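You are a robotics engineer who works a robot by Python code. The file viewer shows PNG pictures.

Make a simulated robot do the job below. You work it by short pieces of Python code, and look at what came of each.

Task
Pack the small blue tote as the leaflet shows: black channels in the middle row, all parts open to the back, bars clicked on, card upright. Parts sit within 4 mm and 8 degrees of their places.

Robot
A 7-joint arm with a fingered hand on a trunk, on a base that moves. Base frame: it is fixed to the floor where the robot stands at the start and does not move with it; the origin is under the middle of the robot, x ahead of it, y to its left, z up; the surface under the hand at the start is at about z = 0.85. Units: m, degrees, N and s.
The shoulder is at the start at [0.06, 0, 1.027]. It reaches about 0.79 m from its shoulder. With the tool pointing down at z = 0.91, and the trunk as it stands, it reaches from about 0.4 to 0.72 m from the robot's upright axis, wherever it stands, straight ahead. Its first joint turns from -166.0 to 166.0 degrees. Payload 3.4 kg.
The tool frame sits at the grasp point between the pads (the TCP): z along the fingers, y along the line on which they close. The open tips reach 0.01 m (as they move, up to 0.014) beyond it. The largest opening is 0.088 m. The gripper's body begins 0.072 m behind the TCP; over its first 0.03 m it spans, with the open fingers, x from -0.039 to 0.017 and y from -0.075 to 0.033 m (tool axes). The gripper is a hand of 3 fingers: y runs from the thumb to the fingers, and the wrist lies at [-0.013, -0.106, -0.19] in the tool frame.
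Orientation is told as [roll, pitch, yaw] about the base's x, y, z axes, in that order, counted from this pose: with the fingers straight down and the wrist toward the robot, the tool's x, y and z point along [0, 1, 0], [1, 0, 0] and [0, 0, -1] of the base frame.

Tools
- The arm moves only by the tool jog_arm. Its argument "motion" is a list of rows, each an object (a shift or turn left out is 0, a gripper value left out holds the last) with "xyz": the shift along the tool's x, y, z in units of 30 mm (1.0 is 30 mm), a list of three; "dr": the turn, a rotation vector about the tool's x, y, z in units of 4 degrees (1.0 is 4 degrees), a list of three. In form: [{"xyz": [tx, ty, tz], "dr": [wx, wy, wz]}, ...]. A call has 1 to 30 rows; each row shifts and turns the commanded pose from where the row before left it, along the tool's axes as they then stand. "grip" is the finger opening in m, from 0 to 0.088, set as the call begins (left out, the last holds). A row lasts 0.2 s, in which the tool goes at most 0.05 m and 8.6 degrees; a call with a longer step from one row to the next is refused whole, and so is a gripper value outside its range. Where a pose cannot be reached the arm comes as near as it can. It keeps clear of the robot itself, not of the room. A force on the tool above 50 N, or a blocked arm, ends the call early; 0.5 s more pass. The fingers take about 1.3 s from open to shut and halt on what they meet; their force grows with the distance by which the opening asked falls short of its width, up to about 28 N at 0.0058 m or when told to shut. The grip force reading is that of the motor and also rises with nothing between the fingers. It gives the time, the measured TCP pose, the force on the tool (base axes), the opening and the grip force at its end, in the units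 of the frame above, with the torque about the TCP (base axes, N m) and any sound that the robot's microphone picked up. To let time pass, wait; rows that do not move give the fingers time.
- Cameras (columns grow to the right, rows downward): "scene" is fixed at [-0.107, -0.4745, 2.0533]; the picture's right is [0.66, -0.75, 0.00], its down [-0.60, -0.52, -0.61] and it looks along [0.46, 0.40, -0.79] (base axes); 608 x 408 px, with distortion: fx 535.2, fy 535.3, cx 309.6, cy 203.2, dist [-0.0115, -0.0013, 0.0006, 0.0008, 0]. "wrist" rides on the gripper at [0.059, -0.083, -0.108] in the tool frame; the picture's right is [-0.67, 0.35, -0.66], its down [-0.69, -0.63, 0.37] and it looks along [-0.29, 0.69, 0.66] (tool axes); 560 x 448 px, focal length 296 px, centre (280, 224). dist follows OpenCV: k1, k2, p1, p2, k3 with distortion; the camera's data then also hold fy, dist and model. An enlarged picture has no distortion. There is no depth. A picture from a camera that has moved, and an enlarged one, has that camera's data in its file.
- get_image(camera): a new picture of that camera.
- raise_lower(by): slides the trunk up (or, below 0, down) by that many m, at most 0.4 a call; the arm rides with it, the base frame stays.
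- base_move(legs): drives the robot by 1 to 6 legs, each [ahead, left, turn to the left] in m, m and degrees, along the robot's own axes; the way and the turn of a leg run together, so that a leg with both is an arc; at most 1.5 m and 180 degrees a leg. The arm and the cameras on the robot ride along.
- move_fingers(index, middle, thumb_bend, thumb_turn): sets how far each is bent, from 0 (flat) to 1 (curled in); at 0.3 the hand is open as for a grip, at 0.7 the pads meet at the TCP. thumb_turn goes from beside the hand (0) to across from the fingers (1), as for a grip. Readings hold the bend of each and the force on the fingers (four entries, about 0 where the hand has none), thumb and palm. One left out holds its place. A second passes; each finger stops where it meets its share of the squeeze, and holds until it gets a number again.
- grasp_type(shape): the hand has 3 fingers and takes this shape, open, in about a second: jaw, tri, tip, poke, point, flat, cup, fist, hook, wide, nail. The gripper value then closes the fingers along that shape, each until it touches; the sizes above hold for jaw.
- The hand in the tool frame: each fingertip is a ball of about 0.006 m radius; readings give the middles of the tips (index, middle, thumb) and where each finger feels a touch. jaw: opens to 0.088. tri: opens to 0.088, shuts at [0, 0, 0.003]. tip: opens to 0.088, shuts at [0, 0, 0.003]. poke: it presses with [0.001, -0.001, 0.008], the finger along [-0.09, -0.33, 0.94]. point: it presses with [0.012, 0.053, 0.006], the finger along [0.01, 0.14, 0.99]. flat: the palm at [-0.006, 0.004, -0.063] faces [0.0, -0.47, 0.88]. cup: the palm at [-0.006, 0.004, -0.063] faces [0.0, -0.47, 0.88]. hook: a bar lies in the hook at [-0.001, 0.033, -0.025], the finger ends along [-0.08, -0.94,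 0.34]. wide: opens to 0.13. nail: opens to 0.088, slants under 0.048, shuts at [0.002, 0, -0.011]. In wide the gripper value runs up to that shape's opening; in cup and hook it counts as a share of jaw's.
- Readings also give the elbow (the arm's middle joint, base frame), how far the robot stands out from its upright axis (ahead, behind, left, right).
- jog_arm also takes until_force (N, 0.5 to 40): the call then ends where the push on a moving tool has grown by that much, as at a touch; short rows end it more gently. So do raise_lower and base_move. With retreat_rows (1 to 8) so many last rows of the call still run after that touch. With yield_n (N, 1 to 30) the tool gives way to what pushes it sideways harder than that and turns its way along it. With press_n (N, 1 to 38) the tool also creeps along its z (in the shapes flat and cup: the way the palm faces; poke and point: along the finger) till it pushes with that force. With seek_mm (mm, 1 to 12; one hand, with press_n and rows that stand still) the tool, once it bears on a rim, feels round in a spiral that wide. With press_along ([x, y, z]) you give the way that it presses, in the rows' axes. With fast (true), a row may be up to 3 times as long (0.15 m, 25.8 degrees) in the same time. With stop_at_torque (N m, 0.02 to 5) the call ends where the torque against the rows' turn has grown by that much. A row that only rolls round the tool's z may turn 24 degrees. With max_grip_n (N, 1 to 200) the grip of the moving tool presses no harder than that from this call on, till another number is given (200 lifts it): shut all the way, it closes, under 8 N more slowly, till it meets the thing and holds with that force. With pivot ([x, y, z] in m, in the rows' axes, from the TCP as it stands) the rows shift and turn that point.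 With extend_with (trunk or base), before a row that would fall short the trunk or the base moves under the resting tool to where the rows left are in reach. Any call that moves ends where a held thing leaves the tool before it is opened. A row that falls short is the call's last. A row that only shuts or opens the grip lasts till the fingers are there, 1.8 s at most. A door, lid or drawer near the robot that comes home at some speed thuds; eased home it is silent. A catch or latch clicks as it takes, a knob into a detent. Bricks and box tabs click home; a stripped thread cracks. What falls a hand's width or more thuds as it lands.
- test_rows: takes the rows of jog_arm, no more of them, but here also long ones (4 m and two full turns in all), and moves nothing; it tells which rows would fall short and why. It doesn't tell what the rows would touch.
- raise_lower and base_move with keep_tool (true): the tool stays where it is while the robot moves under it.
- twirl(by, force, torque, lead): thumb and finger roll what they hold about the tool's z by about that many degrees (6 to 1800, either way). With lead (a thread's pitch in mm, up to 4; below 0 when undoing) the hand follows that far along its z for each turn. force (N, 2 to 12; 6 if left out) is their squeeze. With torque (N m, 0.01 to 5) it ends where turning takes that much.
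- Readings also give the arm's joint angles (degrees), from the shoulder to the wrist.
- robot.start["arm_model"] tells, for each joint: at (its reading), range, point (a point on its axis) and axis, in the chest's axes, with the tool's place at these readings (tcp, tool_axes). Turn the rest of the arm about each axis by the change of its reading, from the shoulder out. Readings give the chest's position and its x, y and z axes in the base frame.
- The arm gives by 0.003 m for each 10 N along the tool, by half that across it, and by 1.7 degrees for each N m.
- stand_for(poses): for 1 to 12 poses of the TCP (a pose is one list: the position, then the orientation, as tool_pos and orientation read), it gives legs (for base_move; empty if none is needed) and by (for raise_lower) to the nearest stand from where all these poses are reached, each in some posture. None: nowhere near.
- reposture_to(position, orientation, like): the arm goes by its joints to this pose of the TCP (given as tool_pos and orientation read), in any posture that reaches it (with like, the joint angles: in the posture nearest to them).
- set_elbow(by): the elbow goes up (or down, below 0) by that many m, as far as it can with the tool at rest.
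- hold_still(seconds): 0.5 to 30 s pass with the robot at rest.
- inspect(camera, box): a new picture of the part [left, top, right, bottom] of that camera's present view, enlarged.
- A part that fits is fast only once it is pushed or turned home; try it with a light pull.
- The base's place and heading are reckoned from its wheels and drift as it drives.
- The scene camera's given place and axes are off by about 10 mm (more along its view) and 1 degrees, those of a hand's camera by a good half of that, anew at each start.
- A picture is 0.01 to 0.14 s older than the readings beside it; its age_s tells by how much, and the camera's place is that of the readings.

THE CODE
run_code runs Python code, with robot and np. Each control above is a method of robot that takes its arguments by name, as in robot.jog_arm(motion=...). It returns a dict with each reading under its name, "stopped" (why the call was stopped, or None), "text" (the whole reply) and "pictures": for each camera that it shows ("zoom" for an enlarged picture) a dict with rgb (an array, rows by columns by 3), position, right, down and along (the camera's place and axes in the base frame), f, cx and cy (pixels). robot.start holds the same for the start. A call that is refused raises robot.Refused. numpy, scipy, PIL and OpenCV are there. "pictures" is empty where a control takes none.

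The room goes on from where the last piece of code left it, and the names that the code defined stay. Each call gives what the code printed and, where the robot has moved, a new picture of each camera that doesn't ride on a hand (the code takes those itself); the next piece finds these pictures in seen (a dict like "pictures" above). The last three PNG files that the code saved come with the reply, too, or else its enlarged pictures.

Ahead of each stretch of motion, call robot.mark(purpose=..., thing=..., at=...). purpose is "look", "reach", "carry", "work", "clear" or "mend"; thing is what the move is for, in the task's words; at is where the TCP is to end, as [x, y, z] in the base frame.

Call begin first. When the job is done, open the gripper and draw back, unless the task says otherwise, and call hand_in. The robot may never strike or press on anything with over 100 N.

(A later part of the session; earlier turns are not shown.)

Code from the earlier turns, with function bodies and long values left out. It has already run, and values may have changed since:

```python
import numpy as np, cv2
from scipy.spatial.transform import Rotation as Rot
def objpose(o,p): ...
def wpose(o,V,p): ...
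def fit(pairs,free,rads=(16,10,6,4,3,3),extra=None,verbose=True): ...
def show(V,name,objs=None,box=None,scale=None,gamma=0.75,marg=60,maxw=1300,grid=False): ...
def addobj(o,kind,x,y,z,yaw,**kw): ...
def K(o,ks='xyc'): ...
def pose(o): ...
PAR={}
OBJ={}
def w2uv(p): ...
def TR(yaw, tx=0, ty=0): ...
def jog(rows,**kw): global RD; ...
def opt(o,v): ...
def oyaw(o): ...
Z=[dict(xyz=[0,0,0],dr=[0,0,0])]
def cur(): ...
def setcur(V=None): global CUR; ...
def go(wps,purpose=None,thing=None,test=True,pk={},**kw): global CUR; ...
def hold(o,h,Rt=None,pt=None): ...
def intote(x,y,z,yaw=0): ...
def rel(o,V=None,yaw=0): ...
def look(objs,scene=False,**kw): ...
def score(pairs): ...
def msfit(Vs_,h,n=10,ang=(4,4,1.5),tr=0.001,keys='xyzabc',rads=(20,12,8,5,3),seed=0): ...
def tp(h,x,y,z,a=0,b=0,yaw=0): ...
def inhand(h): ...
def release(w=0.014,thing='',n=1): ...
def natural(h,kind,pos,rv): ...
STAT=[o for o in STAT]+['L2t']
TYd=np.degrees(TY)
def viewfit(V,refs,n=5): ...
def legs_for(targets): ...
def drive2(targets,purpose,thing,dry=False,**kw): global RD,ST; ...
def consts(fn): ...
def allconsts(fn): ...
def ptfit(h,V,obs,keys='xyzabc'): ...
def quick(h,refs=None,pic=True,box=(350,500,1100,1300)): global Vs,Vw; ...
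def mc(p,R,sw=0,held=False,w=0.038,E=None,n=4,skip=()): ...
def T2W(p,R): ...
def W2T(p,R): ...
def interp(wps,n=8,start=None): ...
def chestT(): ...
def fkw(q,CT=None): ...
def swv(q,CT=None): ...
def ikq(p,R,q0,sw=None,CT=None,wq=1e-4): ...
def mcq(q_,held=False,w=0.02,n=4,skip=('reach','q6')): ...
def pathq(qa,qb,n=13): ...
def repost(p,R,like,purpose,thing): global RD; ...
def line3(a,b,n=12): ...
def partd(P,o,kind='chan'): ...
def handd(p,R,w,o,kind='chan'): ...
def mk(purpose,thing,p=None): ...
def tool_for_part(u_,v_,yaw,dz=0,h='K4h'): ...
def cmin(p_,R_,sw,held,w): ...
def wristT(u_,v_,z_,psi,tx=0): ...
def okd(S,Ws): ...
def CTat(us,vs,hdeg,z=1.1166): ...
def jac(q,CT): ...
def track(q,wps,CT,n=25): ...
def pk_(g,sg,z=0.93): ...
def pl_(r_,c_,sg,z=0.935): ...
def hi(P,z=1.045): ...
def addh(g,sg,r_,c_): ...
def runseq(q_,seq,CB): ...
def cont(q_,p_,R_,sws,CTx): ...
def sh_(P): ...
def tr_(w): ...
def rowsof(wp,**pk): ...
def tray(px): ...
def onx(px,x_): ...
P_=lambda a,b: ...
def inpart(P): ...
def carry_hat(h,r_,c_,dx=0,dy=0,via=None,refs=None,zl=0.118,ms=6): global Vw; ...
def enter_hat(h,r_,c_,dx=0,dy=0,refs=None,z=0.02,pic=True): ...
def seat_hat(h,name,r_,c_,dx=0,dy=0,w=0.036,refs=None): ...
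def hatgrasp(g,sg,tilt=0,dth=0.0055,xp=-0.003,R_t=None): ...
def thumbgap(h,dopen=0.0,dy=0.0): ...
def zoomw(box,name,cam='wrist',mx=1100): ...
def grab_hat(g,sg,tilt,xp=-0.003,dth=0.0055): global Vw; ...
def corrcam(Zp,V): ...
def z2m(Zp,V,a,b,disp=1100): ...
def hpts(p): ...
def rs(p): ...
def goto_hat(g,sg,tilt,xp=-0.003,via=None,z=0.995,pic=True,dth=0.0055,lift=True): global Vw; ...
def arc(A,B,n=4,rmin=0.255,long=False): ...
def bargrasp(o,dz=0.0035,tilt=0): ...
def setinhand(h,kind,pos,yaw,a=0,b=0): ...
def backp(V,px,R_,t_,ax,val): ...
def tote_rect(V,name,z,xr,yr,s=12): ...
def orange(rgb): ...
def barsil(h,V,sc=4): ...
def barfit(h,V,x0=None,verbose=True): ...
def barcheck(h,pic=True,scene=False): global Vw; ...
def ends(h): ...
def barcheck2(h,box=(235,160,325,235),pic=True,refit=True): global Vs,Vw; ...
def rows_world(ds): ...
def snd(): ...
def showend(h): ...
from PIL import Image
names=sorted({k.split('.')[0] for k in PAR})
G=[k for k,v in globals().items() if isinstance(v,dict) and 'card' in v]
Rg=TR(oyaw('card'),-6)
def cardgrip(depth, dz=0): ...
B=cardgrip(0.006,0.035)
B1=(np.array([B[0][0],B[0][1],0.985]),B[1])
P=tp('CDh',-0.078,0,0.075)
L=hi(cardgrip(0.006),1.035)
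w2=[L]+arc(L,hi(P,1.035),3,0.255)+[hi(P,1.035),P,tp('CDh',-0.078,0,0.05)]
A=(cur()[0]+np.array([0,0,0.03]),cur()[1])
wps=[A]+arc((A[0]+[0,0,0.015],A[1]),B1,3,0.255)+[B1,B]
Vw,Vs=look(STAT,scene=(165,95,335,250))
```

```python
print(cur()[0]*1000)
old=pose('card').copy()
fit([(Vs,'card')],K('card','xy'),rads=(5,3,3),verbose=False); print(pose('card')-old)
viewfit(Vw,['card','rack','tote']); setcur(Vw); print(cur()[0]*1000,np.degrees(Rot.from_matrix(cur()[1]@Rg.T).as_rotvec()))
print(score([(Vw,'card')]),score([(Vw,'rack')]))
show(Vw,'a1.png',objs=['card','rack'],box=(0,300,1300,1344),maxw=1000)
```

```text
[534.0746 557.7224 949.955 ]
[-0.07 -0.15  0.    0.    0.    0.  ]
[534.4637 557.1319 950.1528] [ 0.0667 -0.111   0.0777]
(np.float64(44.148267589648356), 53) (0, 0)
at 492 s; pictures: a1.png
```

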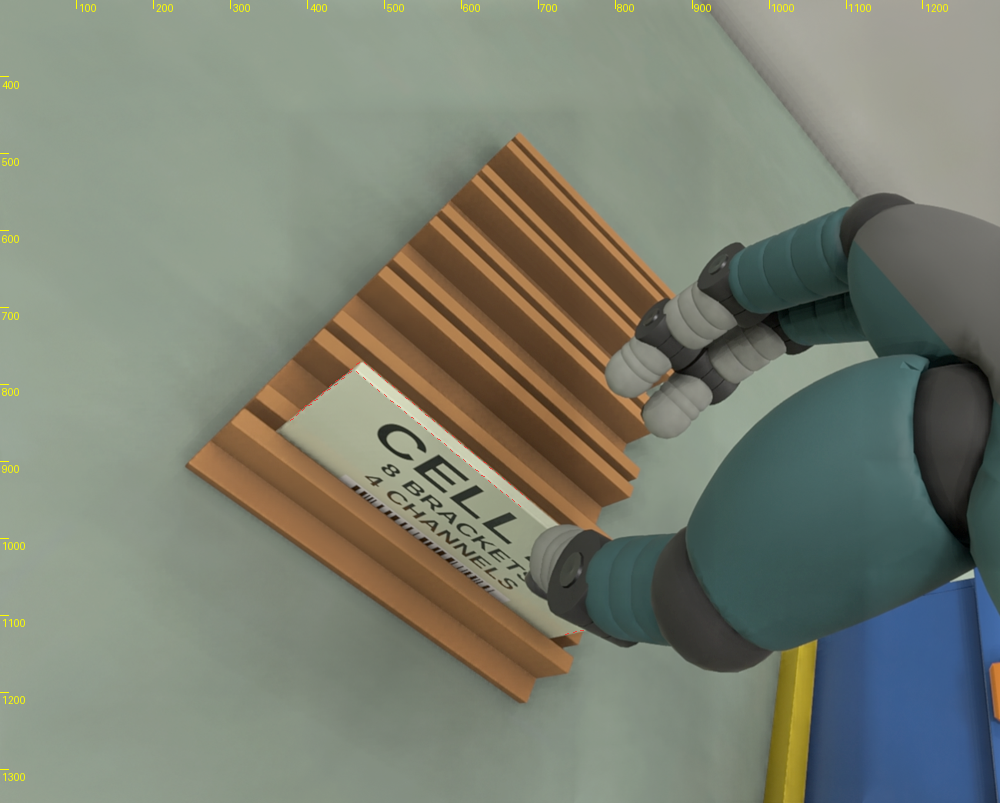

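```python
Pg=cardgrip(0.0062)
r=go([Pg],'reach','card',pk=dict(v=0.012,w=2,acc=0.005,rnd=0.002,vend=0.003),grip=0.02)
Vw=look(STAT); Vw=Vw[0] if isinstance(Vw,(tuple,list)) else Vw
viewfit(Vw,['card','tote']); setcur(Vw)
print('err',((cur()[0]-Pg[0])*1000).round(2),np.degrees(Rot.from_matrix(cur()[1]@Rg.T).as_rotvec()).round(2))
show(Vw,'a1.png',objs=['card'],box=(200,400,1200,1344),maxw=1000)
```

```text
stopped None t 493.2 world [535.  560.4 909.2] ori [ 0.1  -6.11 -7.05] F [0.1, -0.5, 0.5] T [0.01, 0.01, -0.01] w 0.0204 0.0 ff [0.0, 0.0, 0.1, 0.0, 0.0, 0.0] q [98.5, -26.8, 123.6, 142.0, 5.2, -14.8, 30.2] chest 1.1164 {}
  rows 6 miss [-0.05  2.28 -1.89] [ 0.08 -0.12  0.13]
err [ 0.42  0.65 -1.19] [ 0.07 -0.12  0.13]
at 493 s; pictures: scene, a1.png
```

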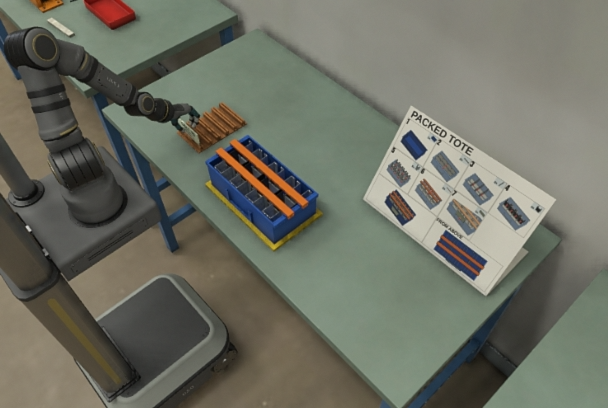

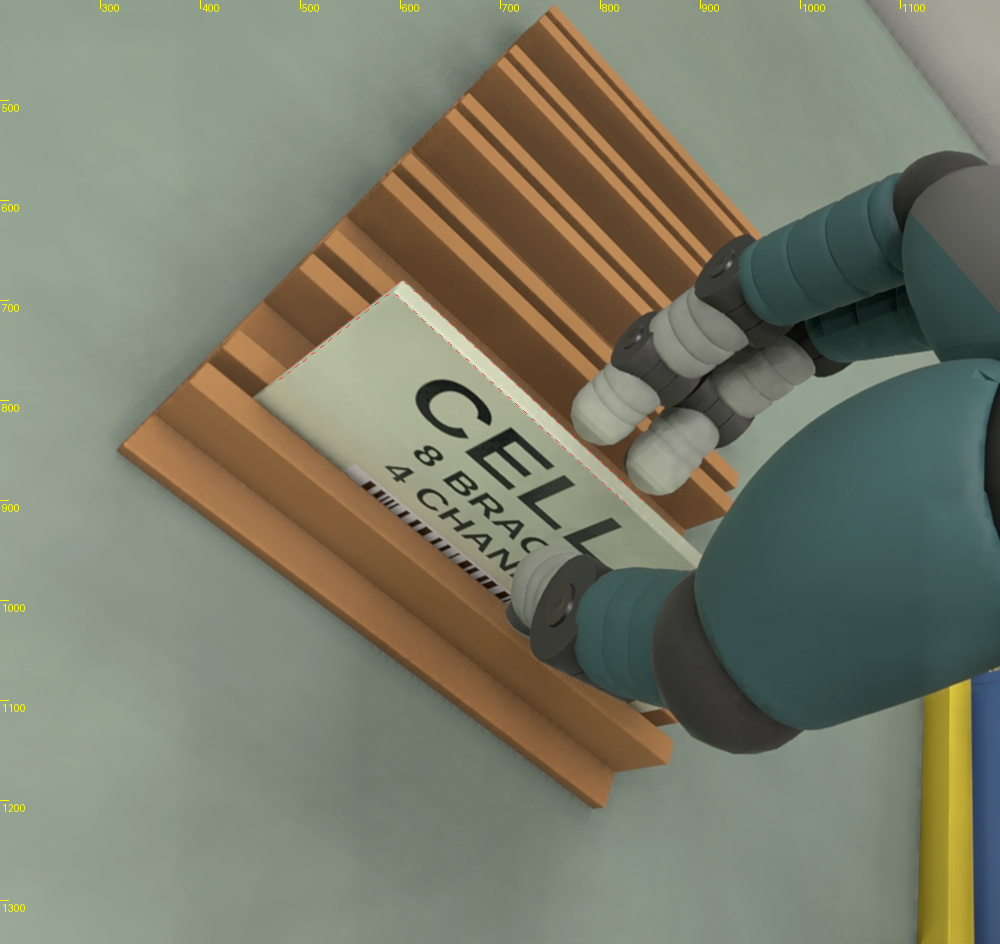

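```python
mk('reach','card',cur()[0])
jog(Z,grip=0.0,max_grip_n=8.5); setcur()
hold('card','CDh'); STAT.remove('card')
print(inhand('CDh'))
Vw=look(STAT+['CDh']); Vw=Vw[0] if isinstance(Vw,(tuple,list)) else Vw
show(Vw,'a1.png',objs=['CDh'],box=(200,400,1200,1344),maxw=1000)
```

```text
stopped None t 494.8 world [535.2 560.2 909.2] ori [ 0.11 -6.1  -7.13] F [0.0, -0.4, -0.3] T [-0.01, 0.02, -0.04] w 0.0002 8.4 ff [8.1, 0.8, 0.0, 0.0, 8.8, 0.1] q [98.5, -26.8, 123.5, 142.0, 5.3, -14.7, 30.2] chest 1.1164 {'mean force': [0.22, -0.1, 0.02], 'touch': [[0.0046, -0.0017, 0.0037], [-0.0088, -0.0013, 0.0011], [0.0001, -0.0038, 0.0035]]}
(array([-3.18, -5.68, 52.62]), array([ 6.13, -0.11,  0.04]))
at 495 s; pictures: scene, a1.png
```

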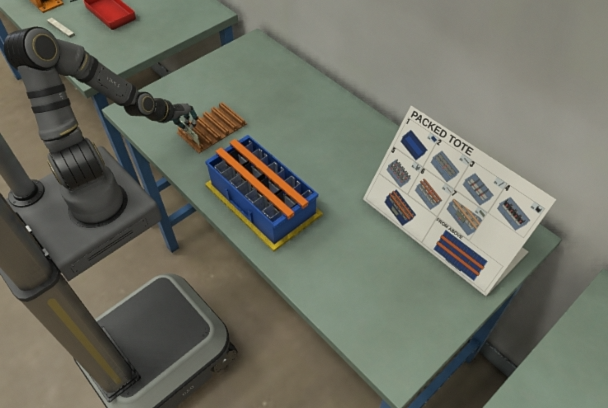

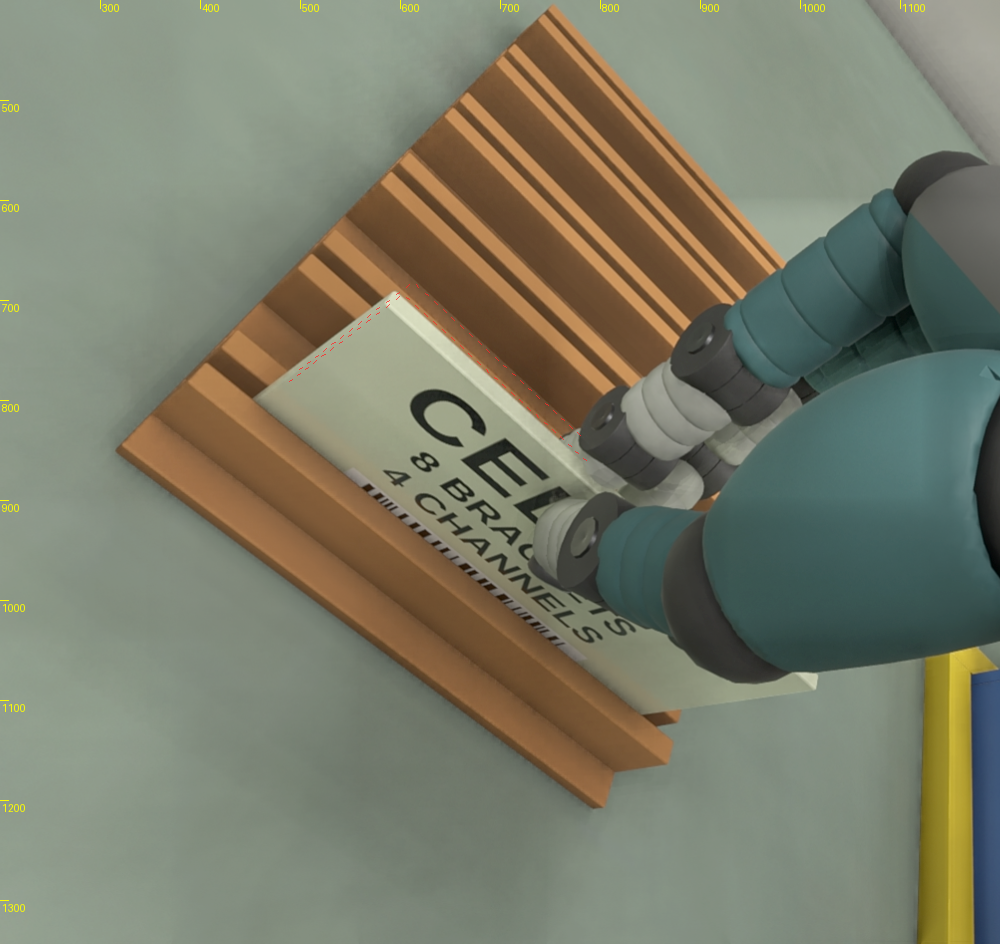

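```python
p0,R_0=cur()
L0=(p0+[0,0,0.035],R_0); L=(np.array([p0[0],p0[1],1.035]),R_0)
P=tp('CDh',-0.084,0,0.098)
H=hi(P,1.035)
vs=arc(L,H,3,0.255)
w2=[L0,(L[0]+(vs[0][0]-L[0])*0.15,L[1])]+vs+[(H[0]*0.85+vs[-1][0]*0.15-np.array([0,0,0.004]),H[1]),P]
for w in w2: print(w2uv(w[0]).round(3))
print(tr_(w2))
r=go(w2,'carry','card')
Vw,Vs=look(STAT+['CDh'],scene=(185,140,295,240))
show(Vw,'a1.png',objs=['CDh','tote'],box=(100,400,1300,1344),maxw=1000); show(Vs,'a2.png',objs=['CDh','tote'],maxw=1000)
```

```text
[0.462 0.622 0.944]
[0.466 0.61  1.035]
[0.488 0.545 1.035]
[0.481 0.442 1.035]
[0.437 0.355 1.035]
[0.4   0.302 1.031]
[0.393 0.293 1.001]
every row is in reach
stopped None t 499.1 world [ 427.3  242.1 1004.8] ori [-0.01 -6.03 -7.02] F [-0.7, -1.0, 0.5] T [-0.02, 0.0, 0.05] w 0.0002 7.8 ff [6.7, 2.6, 0.0, 0.1, 9.1, 0.0] q [-5.2, -2.6, -58.6, 136.6, 65.2, 34.9, -106.3] chest 1.1175 {'touch': [[0.004, -0.0008, 0.0017], [-0.009, 0.0013, 0.0023], [0.0018, -0.003, 0.0023]]}
  rows 16 miss [ 0.76 -0.48  3.61] [-0.12  0.12  0.01]
at 499 s; pictures: scene, a1.png, a2.png
```

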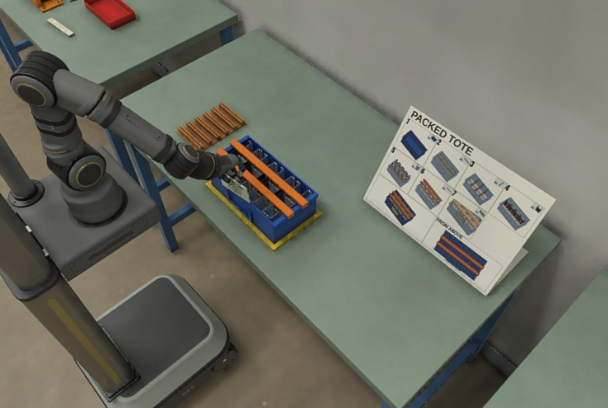

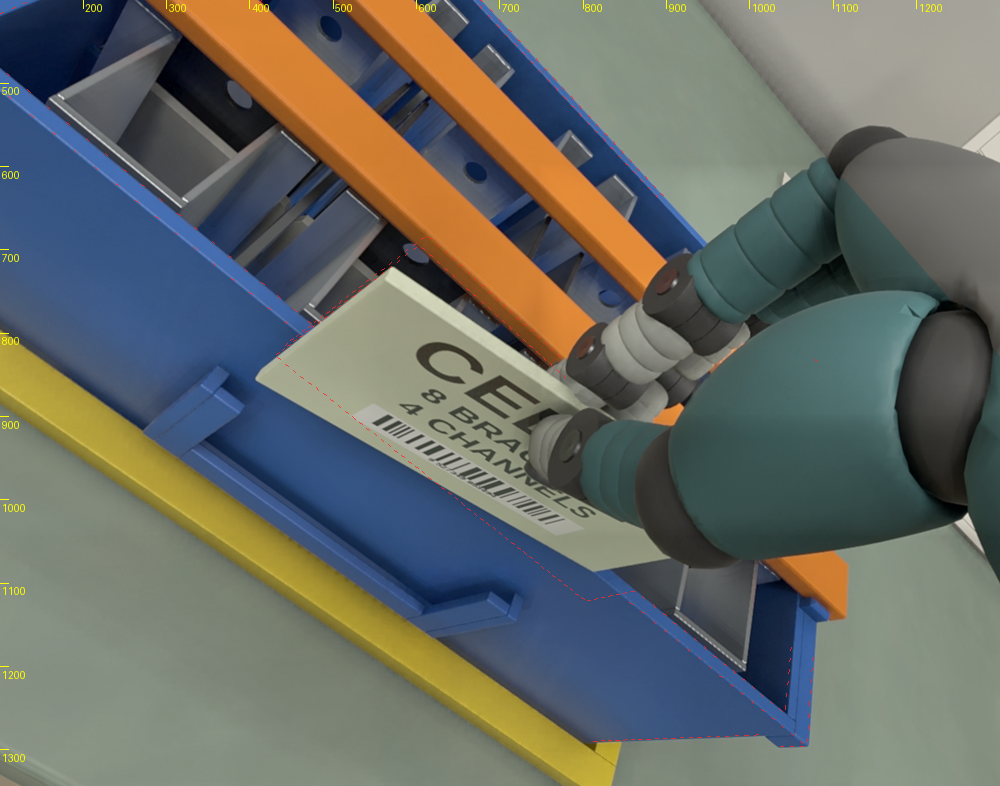

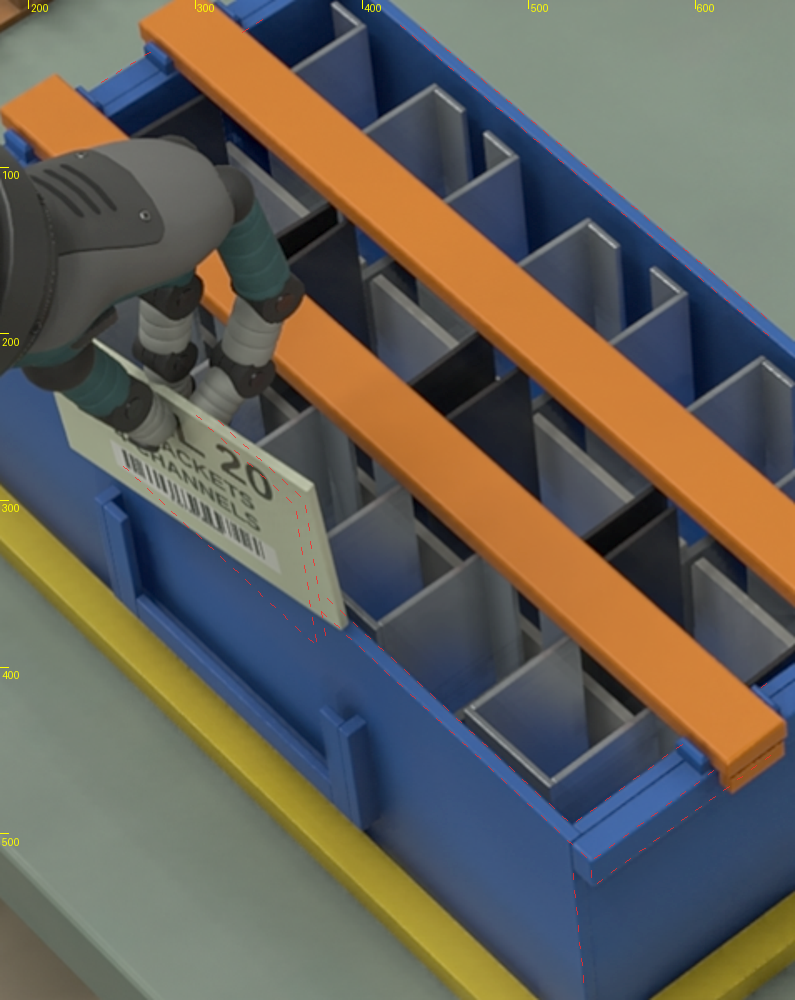

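```python
CREF=['tote','B1t','B2t','G2t','G4t']
print([ (o,rel(o)[0].round(0)) if isinstance(rel(o),tuple) else (o,rel(o)) for o in ['G1t','G2t','G3t','G4t','G5t','G6t','G7t','G8t']])
viewfit(Vw,['tote','B1t','B2t']); setcur(Vw)
msfit([Vw,Vs],'CDh',24,ang=(4,3,8))
print(inhand('CDh'),rel('CDh',Vw))
print(score([(Vw,'CDh')]),score([(Vs,'CDh')]))
show(Vw,'a1.png',objs=['CDh','tote'],box=(300,600,1100,1300),maxw=1000); show(Vs,'a2.png',objs=['CDh','tote'],box=(180,160,440,520),maxw=800)
```

```text
[('G1t', array([ 50., -35.,   5.])), ('G2t', array([47., 35.,  5.])), ('G3t', array([-49., -35.,   5.])), ('G4t', array([ 49., 103.,   5.])), ('G5t', array([  50., -102.,    5.])), ('G6t', array([-48.,  34.,   5.])), ('G7t', array([-48., 103.,   5.])), ('G8t', array([ -48., -104.,    5.]))]
msfit CDh [(39, 122), (40, 137), (80, 131), (73, 109), (70, 137), (91, 127), (43, 122), (45, 135), (32, 132), (33, 138), (43, 130), (41, 137), (29, 145), (77, 132), (82, 126), (82, 126), (82, 126), (106, 126), (106, 126), (82, 119), (82, 126), (106, 126), (68, 106), (106, 126)]
(array([-2.74, -4.79, 54.26]), array([ 3.74, -0.6 , -7.92])) (array([-82.2 ,   0.63,  99.56]), array([-1.17, -2.22,  8.  ]))
(np.float64(78.13015496316217), 92) (np.float64(28.00115417969009), 34)
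at 499 s; pictures: a1.png, a2.png
```

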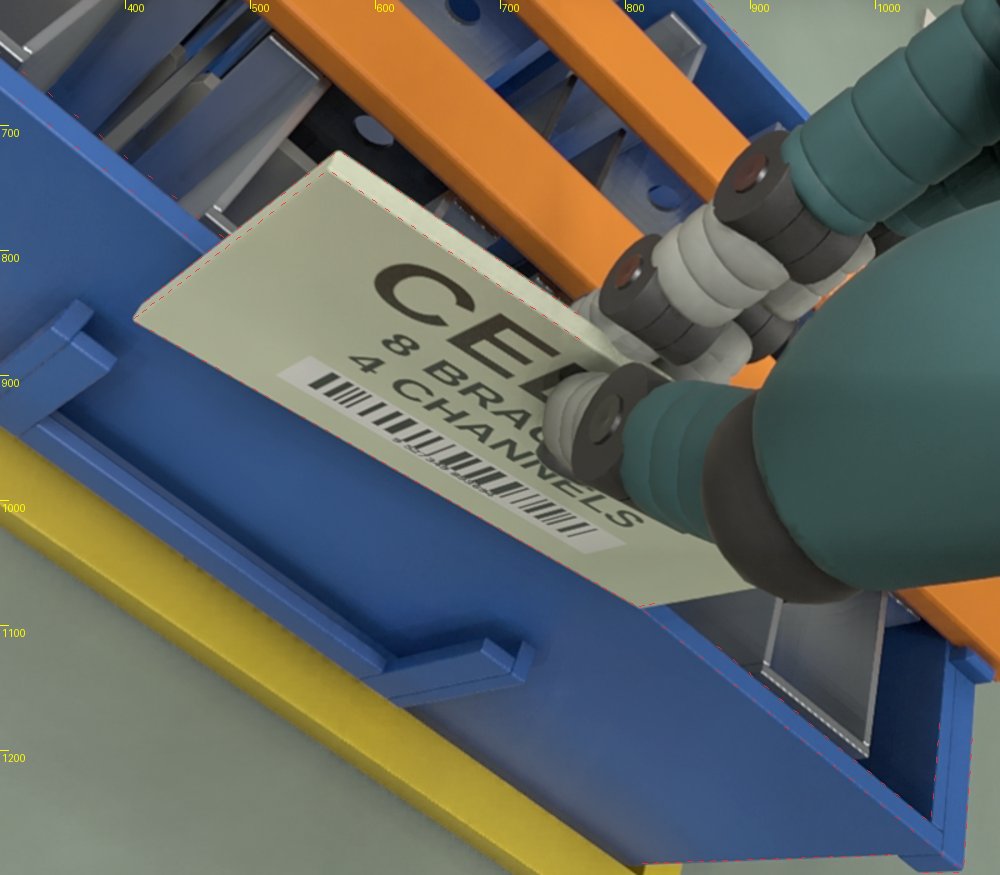

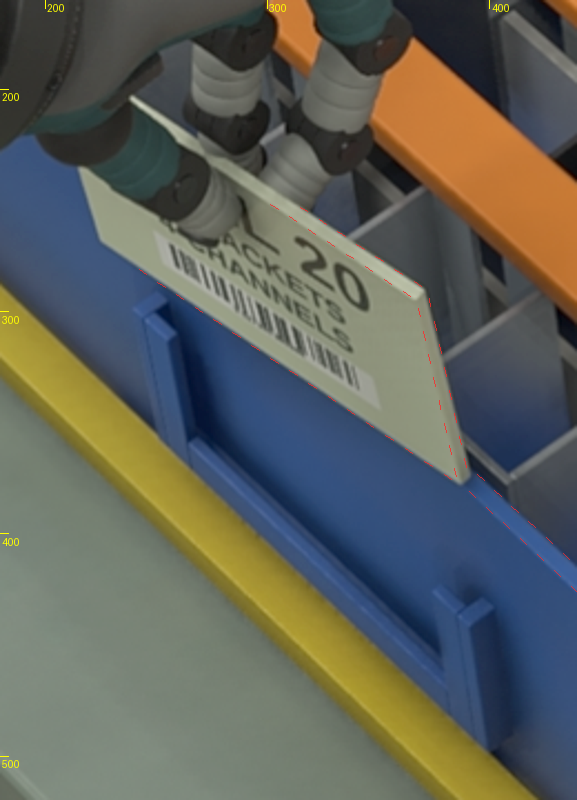

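```python
def holder_rect(V,name,z=64.5):
    a=tote_rect(V,'t1.png',z,(-92,-66),(36,62),s=18); b=tote_rect(V,'t2.png',z,(-92,-66),(-62,-36),s=18)
    im=Image.new('RGB',(a.width*2+10,a.height)); im.paste(a,(0,0)); im.paste(b,(a.width+10,0)); im.save(name)
holder_rect(Vw,'a1.png'); holder_rect(Vs,'a2.png')
import os
for n in ('t1.png','t2.png'): os.remove(n)
```

```text
t1.png cam in tote [-171.   67.  258.]
t2.png cam in tote [-171.   67.  258.]
t1.png cam in tote [-532. -773. 1205.]
t2.png cam in tote [-532. -773. 1205.]
at 499 s; pictures: a1.png, a2.png
```

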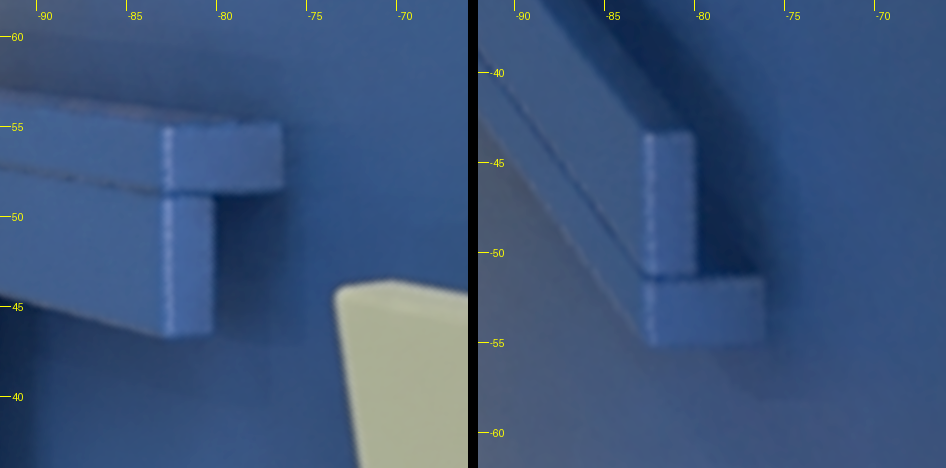

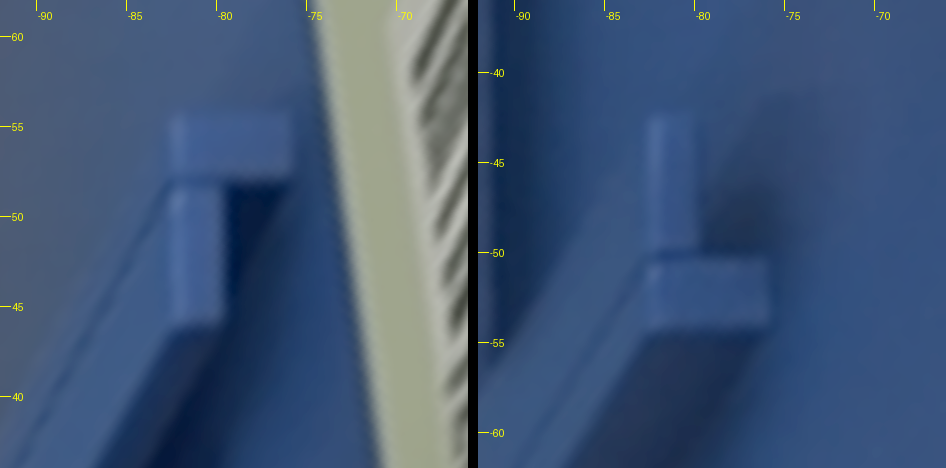

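```python
w=[tp('CDh',-0.0835,0,0.101,0,-2,3),tp('CDh',-0.0825,0,0.095,0,-2,0),tp('CDh',-0.0795,0,0.0705,0,-2,0)]
print(tr_(w))
r=go(w,'carry','card',pk=dict(v=0.007,w=3,acc=0.003,rnd=0.002,vend=0.002))
def cardcheck(pic=True,ms=0):
    global Vw,Vs
    Vw,Vs=look(STAT+['CDh'],scene=(205,155,285,235))
    viewfit(Vw,['tote','B1t','B2t']); setcur(Vw)
    if ms: msfit([Vw],'CDh',ms,ang=(2,2,3),quiet=True)
    fit([(Vw,'CDh')],K('CDh','xyzabc'),rads=(10,6,4,3,3),verbose=False)
    print('wrist only',rel('CDh',Vw),inhand('CDh'),score([(Vw,'CDh')]))
    R_,t_=wpose('CDh',Vw,PAR); Rt_,tt_=objpose('tote',PAR)
    for nm,l in (('left',[0,0.0496,0]),('right',[0,-0.0496,0]),('topc',[0,0,0.058])): print(nm,(Rt_.T@(R_@np.array(l)+t_-tt_)*1000).round(2))
    if pic: show(Vw,'a1.png',objs=['CDh','tote'],box=(300,600,1100,1300),maxw=1000); show(Vs,'a2.png',objs=['CDh'],maxw=800)
cardcheck()
```

```text
every row is in reach
stopped None t 501.3 world [429.8 239.3 974. ] ori [  1.2   -5.67 -15.24] F [0.6, 0.0, -0.1] T [0.02, -0.02, 0.03] w 0.0002 8.5 ff [6.0, 2.4, 0.0, 0.0, 8.6, 0.0] q [-5.4, 4.3, -57.7, 139.6, 83.8, 32.2, -115.2] chest 1.1175 {'touch': [[0.0036, 0.0002, 0.0027], [-0.0091, 0.0008, 0.0011], [0.0006, -0.0033, 0.003]]}
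  rows 9 miss [-0.64 -1.46 -1.23] [ 0.05 -0.01 -0.17]
wrist only (array([-73.12,  -2.41,  53.17]), array([-0.21, -0.75, -4.97])) (array([-4.6 ,  0.33, 70.16]), array([ 4.73, -1.24, -3.27])) (np.float64(12.639812849766336), 48)
left [-68.82  47.    53.01]
right [-77.42 -51.82  53.33]
topc [-73.87  -2.16 111.16]
at 501 s; pictures: scene, a1.png, a2.png
```

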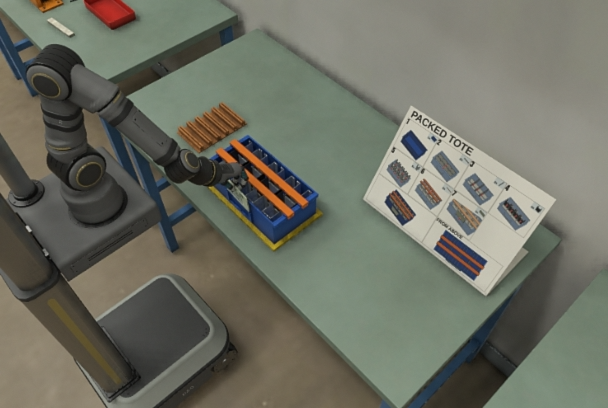

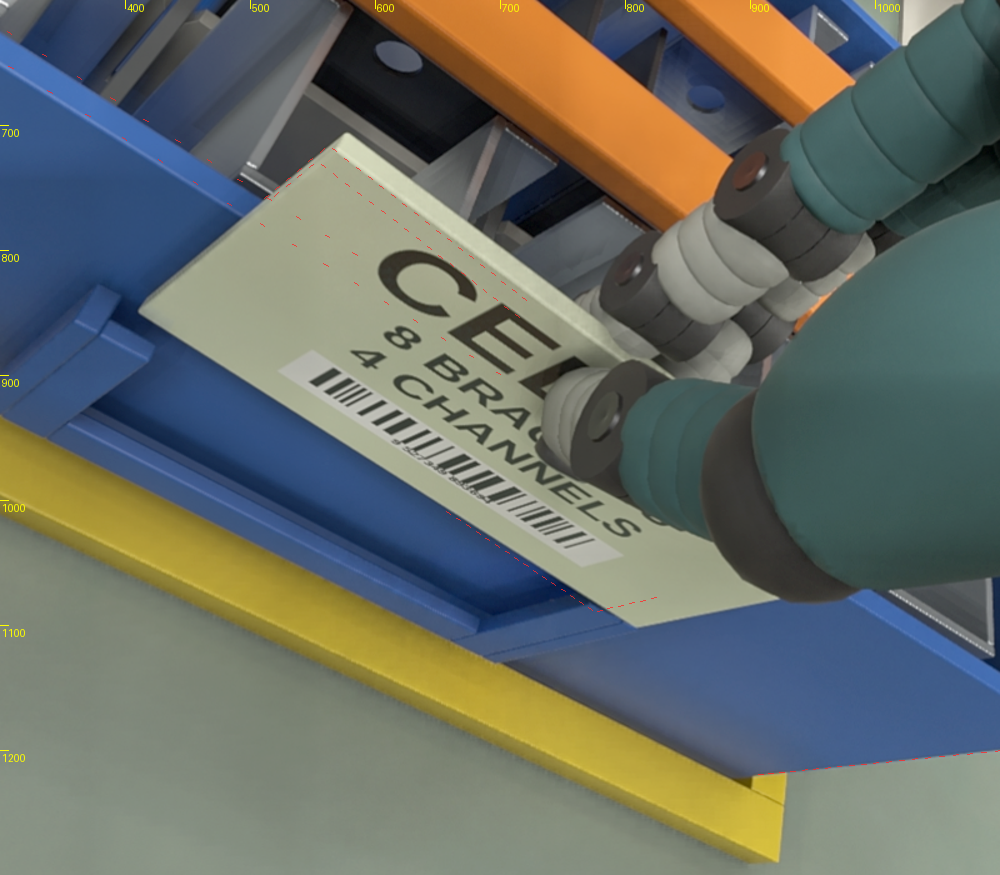

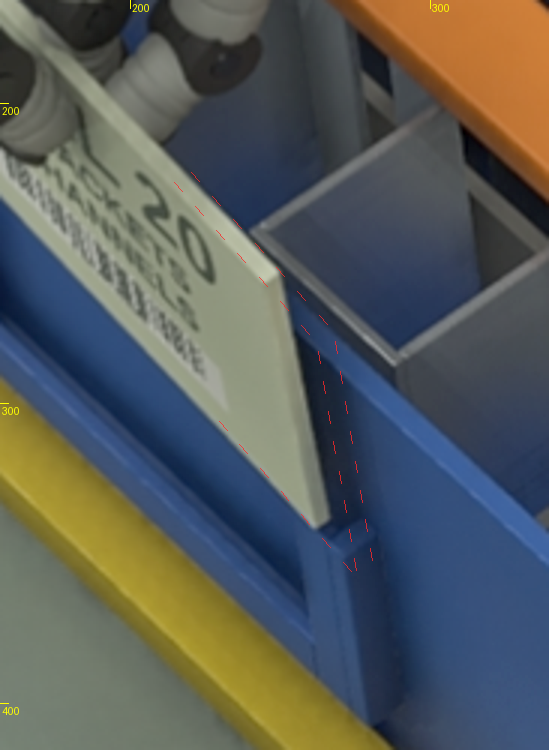

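```python
natural('CDh','card',[-2.74,-4.79,54.26],[3.74,-0.6,-5])
hy=0.04965
ptfit('CDh',Vw,[([-0.0015,hy,0.058],(566.4,719.2)),([0.0015,hy,0.058],(576.8,706.4)),([-0.0015,hy,0],(411.2,848.8)),([-0.0015,-hy,0],(808.8,1101.6))])
def cardrep():
    print(rel('CDh',Vw),inhand('CDh'),np.round(score([(Vw,'CDh')])),np.round(score([(Vs,'CDh')])))
    R_,t_=wpose('CDh',Vw,PAR); Rt_,tt_=objpose('tote',PAR)
    print(*[(nm,(Rt_.T@(R_@np.array(l)+t_-tt_)*1000).round(2)) for nm,l in (('left',[0,0.0496,0]),('right',[0,-0.0496,0]),('topc',[0,0,0.058]))])
cardrep()
fit([(Vw,'CDh')],K('CDh','xyzabc'),rads=(4,3,3),verbose=False); cardrep()
fit([(Vw,'CDh'),(Vs,'CDh')],K('CDh','xyzabc'),rads=(4,3,3),verbose=False); cardrep()
show(Vw,'a1.png',objs=['CDh','tote'],box=(300,600,1100,1300),maxw=1000); show(Vs,'a2.png',objs=['CDh','tote'],box=(60,120,360,420),maxw=900)
```

```text
res [ 0.4  0.9 -0.5 -0.9  0.1  0.  -0.1  0. ]
(array([-80.34,  -0.2 ,  68.8 ]), array([-0.5 , -0.87, -3.41])) (array([-3.1 , -5.62, 53.93]), array([ 4.6 , -1.44, -4.84])) [54. 96.] [17. 31.]
('left', array([-77.38,  49.31,  68.38])) ('right', array([-83.29, -49.71,  69.21])) ('topc', array([-81.21,   0.33, 126.79]))
(array([-80.91,   0.24,  69.57]), array([-0.32, -0.66, -3.24])) (array([-2.73, -6.17, 53.11]), array([ 4.82, -1.27, -5.  ])) [91. 96.] [11. 32.]
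('left', array([-78.11,  49.76,  69.3 ])) ('right', array([-83.71, -49.28,  69.83])) ('topc', array([-81.57,   0.59, 127.56]))
(array([-80.34,   0.02,  68.39]), array([-0.3 , -0.35, -3.25])) (array([-2.89, -5.69, 54.33]), array([ 5.14, -1.28, -4.99])) [86. 95.] [20. 31.]
('left', array([-77.53,  49.54,  68.14])) ('right', array([-83.15, -49.5 ,  68.64])) ('topc', array([-80.68,   0.34, 126.39]))
at 501 s; pictures: a1.png, a2.png
```

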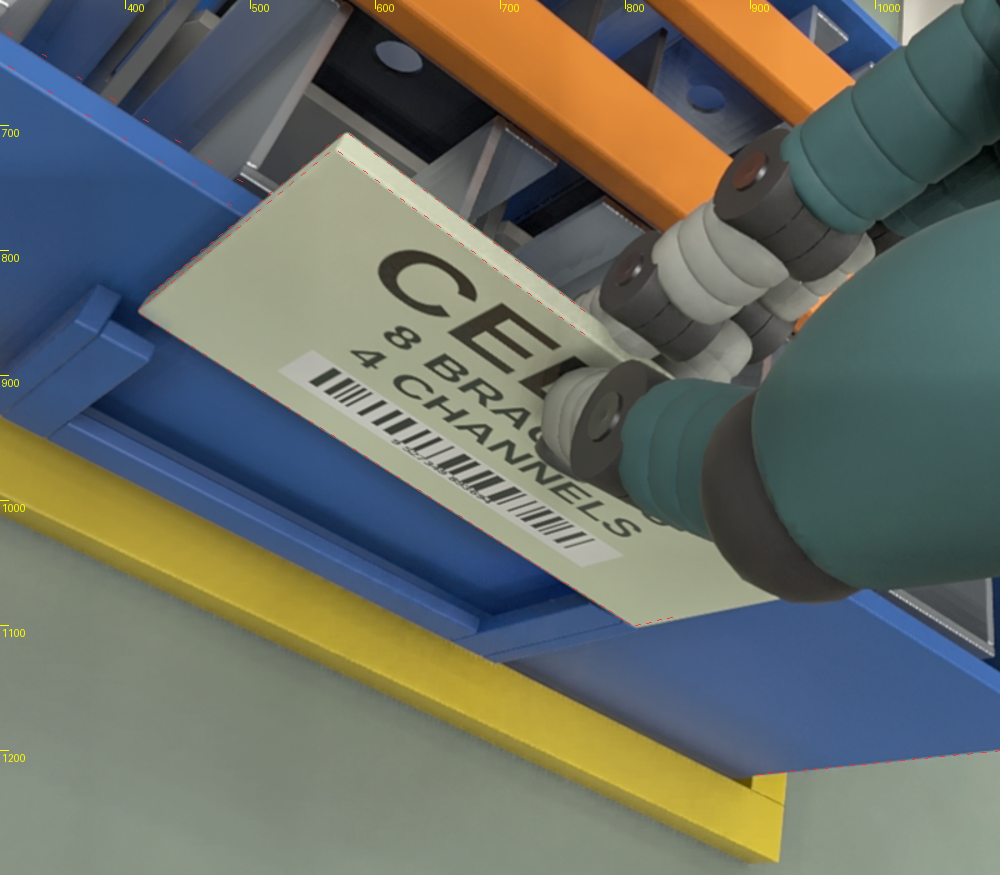

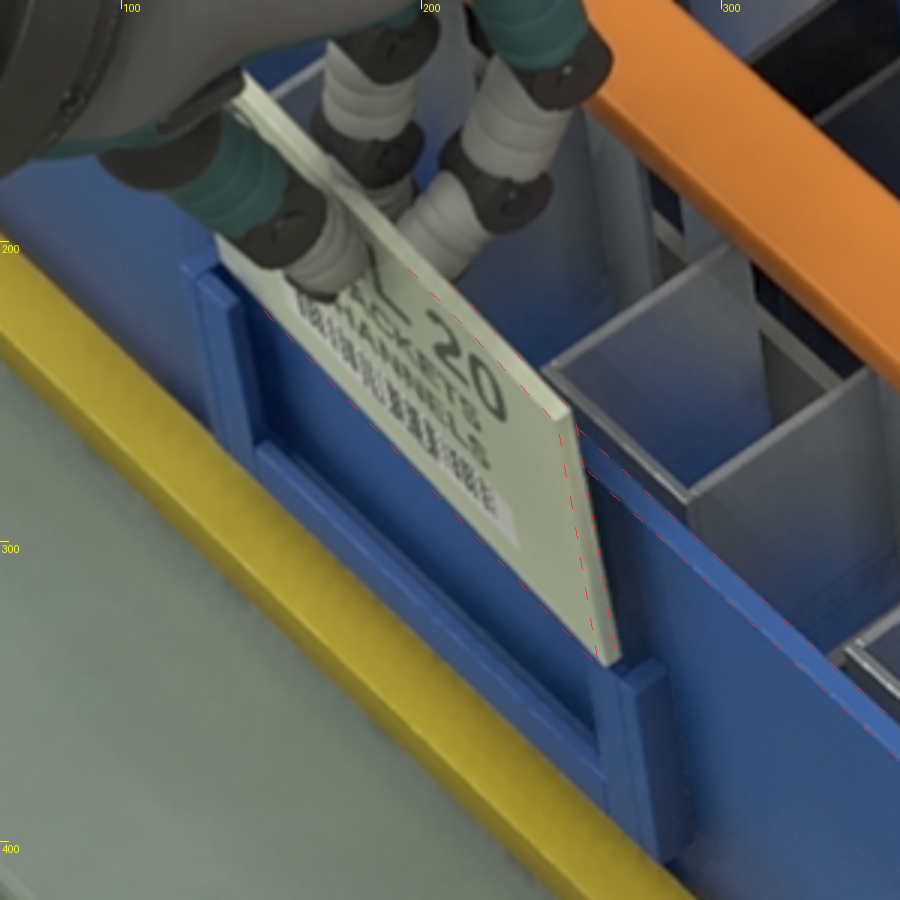

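```python
fit([(Vw,'CDh')],K('CDh','xyzabc'),rads=(4,3,3),verbose=False)
PAR_bak={k:PAR[k] for k in K('CDh','xyzabc')}
r=go([tp('CDh',-0.0775,0,0.0685,0,-1.5,0)],'carry','card',pk=dict(v=0.0012,w=1.0,acc=0.001,rnd=0.0005,vend=0.001),until_force=3)
def cardcheck(pic=True,rads=(6,4,3,3)):
    global Vw,Vs
    Vw,Vs=look(STAT+['CDh'],scene=(205,155,285,235))
    viewfit(Vw,['tote','B1t','B2t']); setcur(Vw)
    fit([(Vw,'CDh')],K('CDh','xyzabc'),rads=rads,verbose=False); cardrep()
    if pic: show(Vw,'a1.png',objs=['CDh','tote'],box=(300,600,1100,1300),maxw=1000); show(Vs,'a2.png',objs=[],box=(60,120,360,420),maxw=900)
cardcheck()
```

```text
stopped None t 502.6 world [432.2 238.7 974.1] ori [  1.41  -6.49 -11.95] F [0.7, -0.2, -0.9] T [-0.01, 0.03, 0.05] w 0.0002 8.5 ff [5.7, 2.5, 0.1, 0.0, 8.2, 0.0] q [-3.8, 7.4, -57.6, 138.1, 84.4, 37.4, -117.9] chest 1.1175 {'touch': [[0.005, 0.0008, 0.0027], [-0.0092, 0.0017, 0.0027], [0.0011, -0.0036, 0.0032]]}
  rows 4 miss [-0.94 -1.16  1.85] [-0.28 -0.19  0.19]
(array([-77.95,   0.68,  65.18]), array([1.  , 4.63, 4.45])) (array([-1.96, -7.17, 57.04]), array([11.06, -0.14, -9.27])) [26. 90.] [ 5. 26.]
('left', array([-81.76,  50.12,  66.19])) ('right', array([-74.13, -48.76,  64.16])) ('topc', array([-73.23,  -0.15, 122.98]))
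at 503 s; pictures: scene, a1.png, a2.png
```

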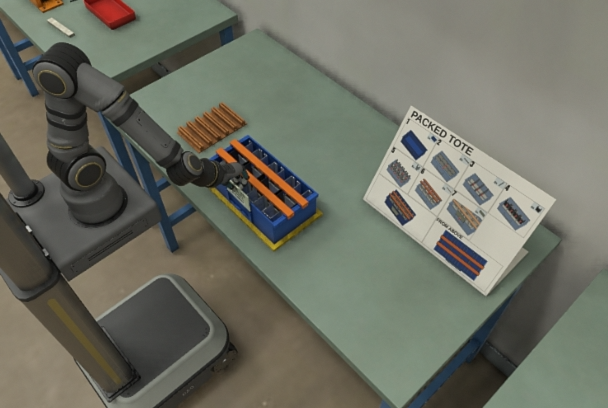

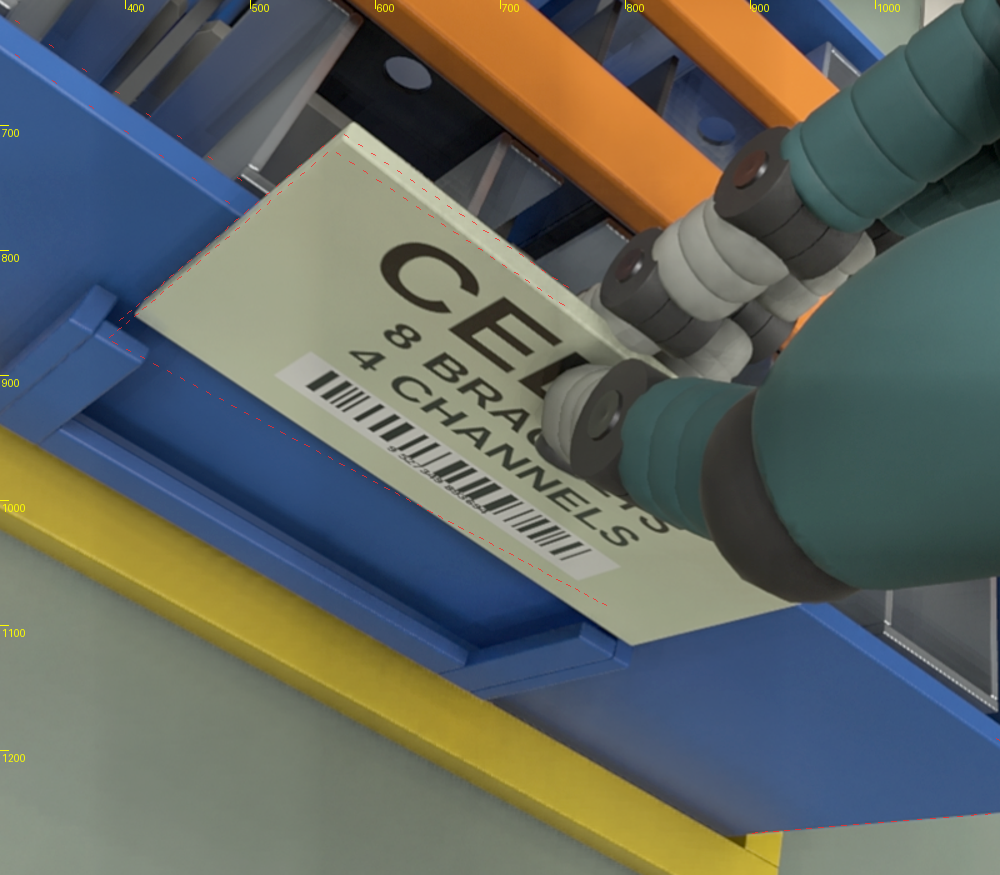

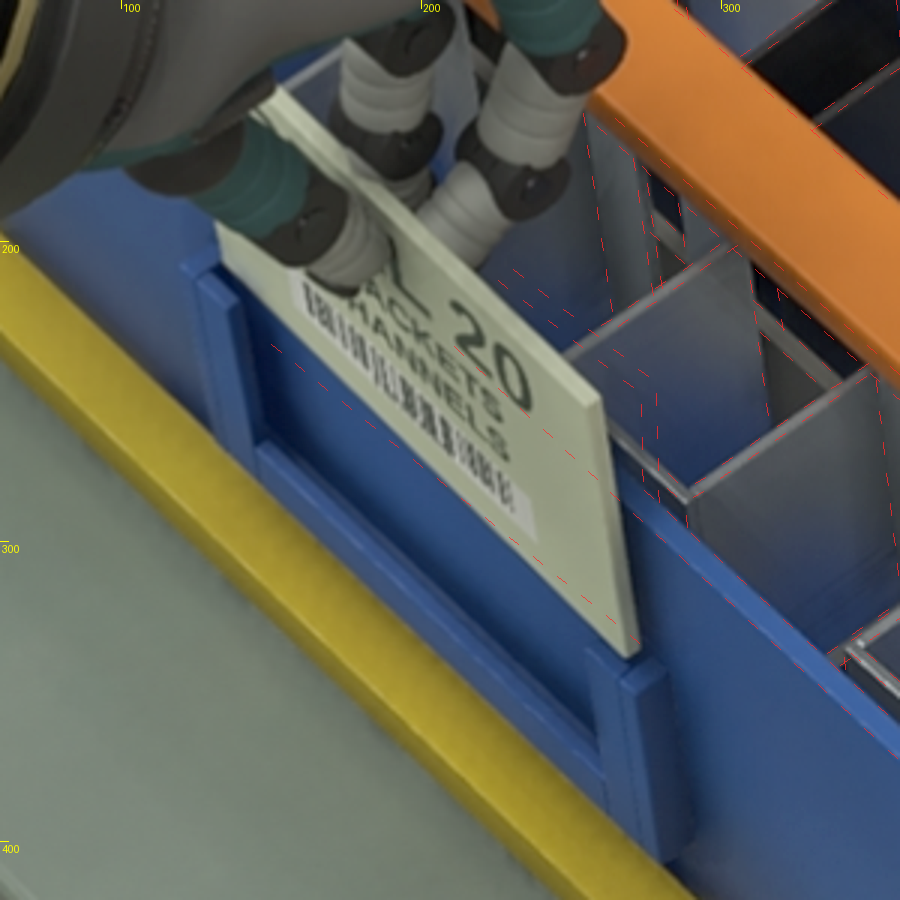

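```python
PAR.update(PAR_bak)
def cardpts(tl,bl,br,box=(300,600),s=1.25):
    f_=lambda p:(box[0]+p[0]/s,box[1]+p[1]/s)
    ptfit('CDh',Vw,[([-0.0015,hy,0.058],f_(tl)),([-0.0015,hy,0],f_(bl)),([-0.0015,-hy,0],f_(br))]); cardrep()
    fit([(Vw,'CDh')],K('CDh','xyzabc'),rads=(3,3,3),verbose=False); cardrep()
cardpts((340,138),(134,314),(633,645))
PAR_bak={k:PAR[k] for k in K('CDh','xyzabc')}
fit([(Vw,'CDh'),(Vs,'CDh')],K('CDh','xyzabc'),rads=(4,3,3),verbose=False); cardrep()
show(Vw,'a1.png',objs=['CDh','tote'],box=(300,600,1100,1300),maxw=1000); show(Vs,'a2.png',objs=['CDh','tote'],box=(60,120,360,420),maxw=900)
```

```text
res [-0.  0.  0.  0. -0. -0.]
(array([-79.29,  -0.17,  69.49]), array([-0.21,  0.54, -1.33])) (array([-2.81, -7.95, 52.59]), array([ 6.85, -1.49, -3.6 ])) [ 67. 101.] [ 8. 32.]
('left', array([-78.14,  49.41,  69.3 ])) ('right', array([-80.44, -49.76,  69.68])) ('topc', array([-78.74,   0.03, 127.49]))
(array([-79.5 ,  -0.04,  69.45]), array([-0.01,  0.83, -1.31])) (array([-2.69, -8.18, 52.62]), array([ 7.15, -1.3 , -3.61])) [ 89. 101.] [ 6. 32.]
('left', array([-78.37,  49.55,  69.43])) ('right', array([-80.63, -49.62,  69.46])) ('topc', array([-78.66,  -0.04, 127.44]))
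(array([-78.61,  -0.26,  67.69]), array([ 0.06,  1.37, -1.28])) (array([-2.89, -7.48, 54.46]), array([ 7.69, -1.25, -3.63])) [74. 93.] [19. 30.]
('left', array([-77.51,  49.32,  67.73])) ('right', array([-79.72, -49.85,  67.65])) ('topc', array([-77.23,  -0.34, 125.67]))
at 503 s; pictures: a1.png, a2.png
```

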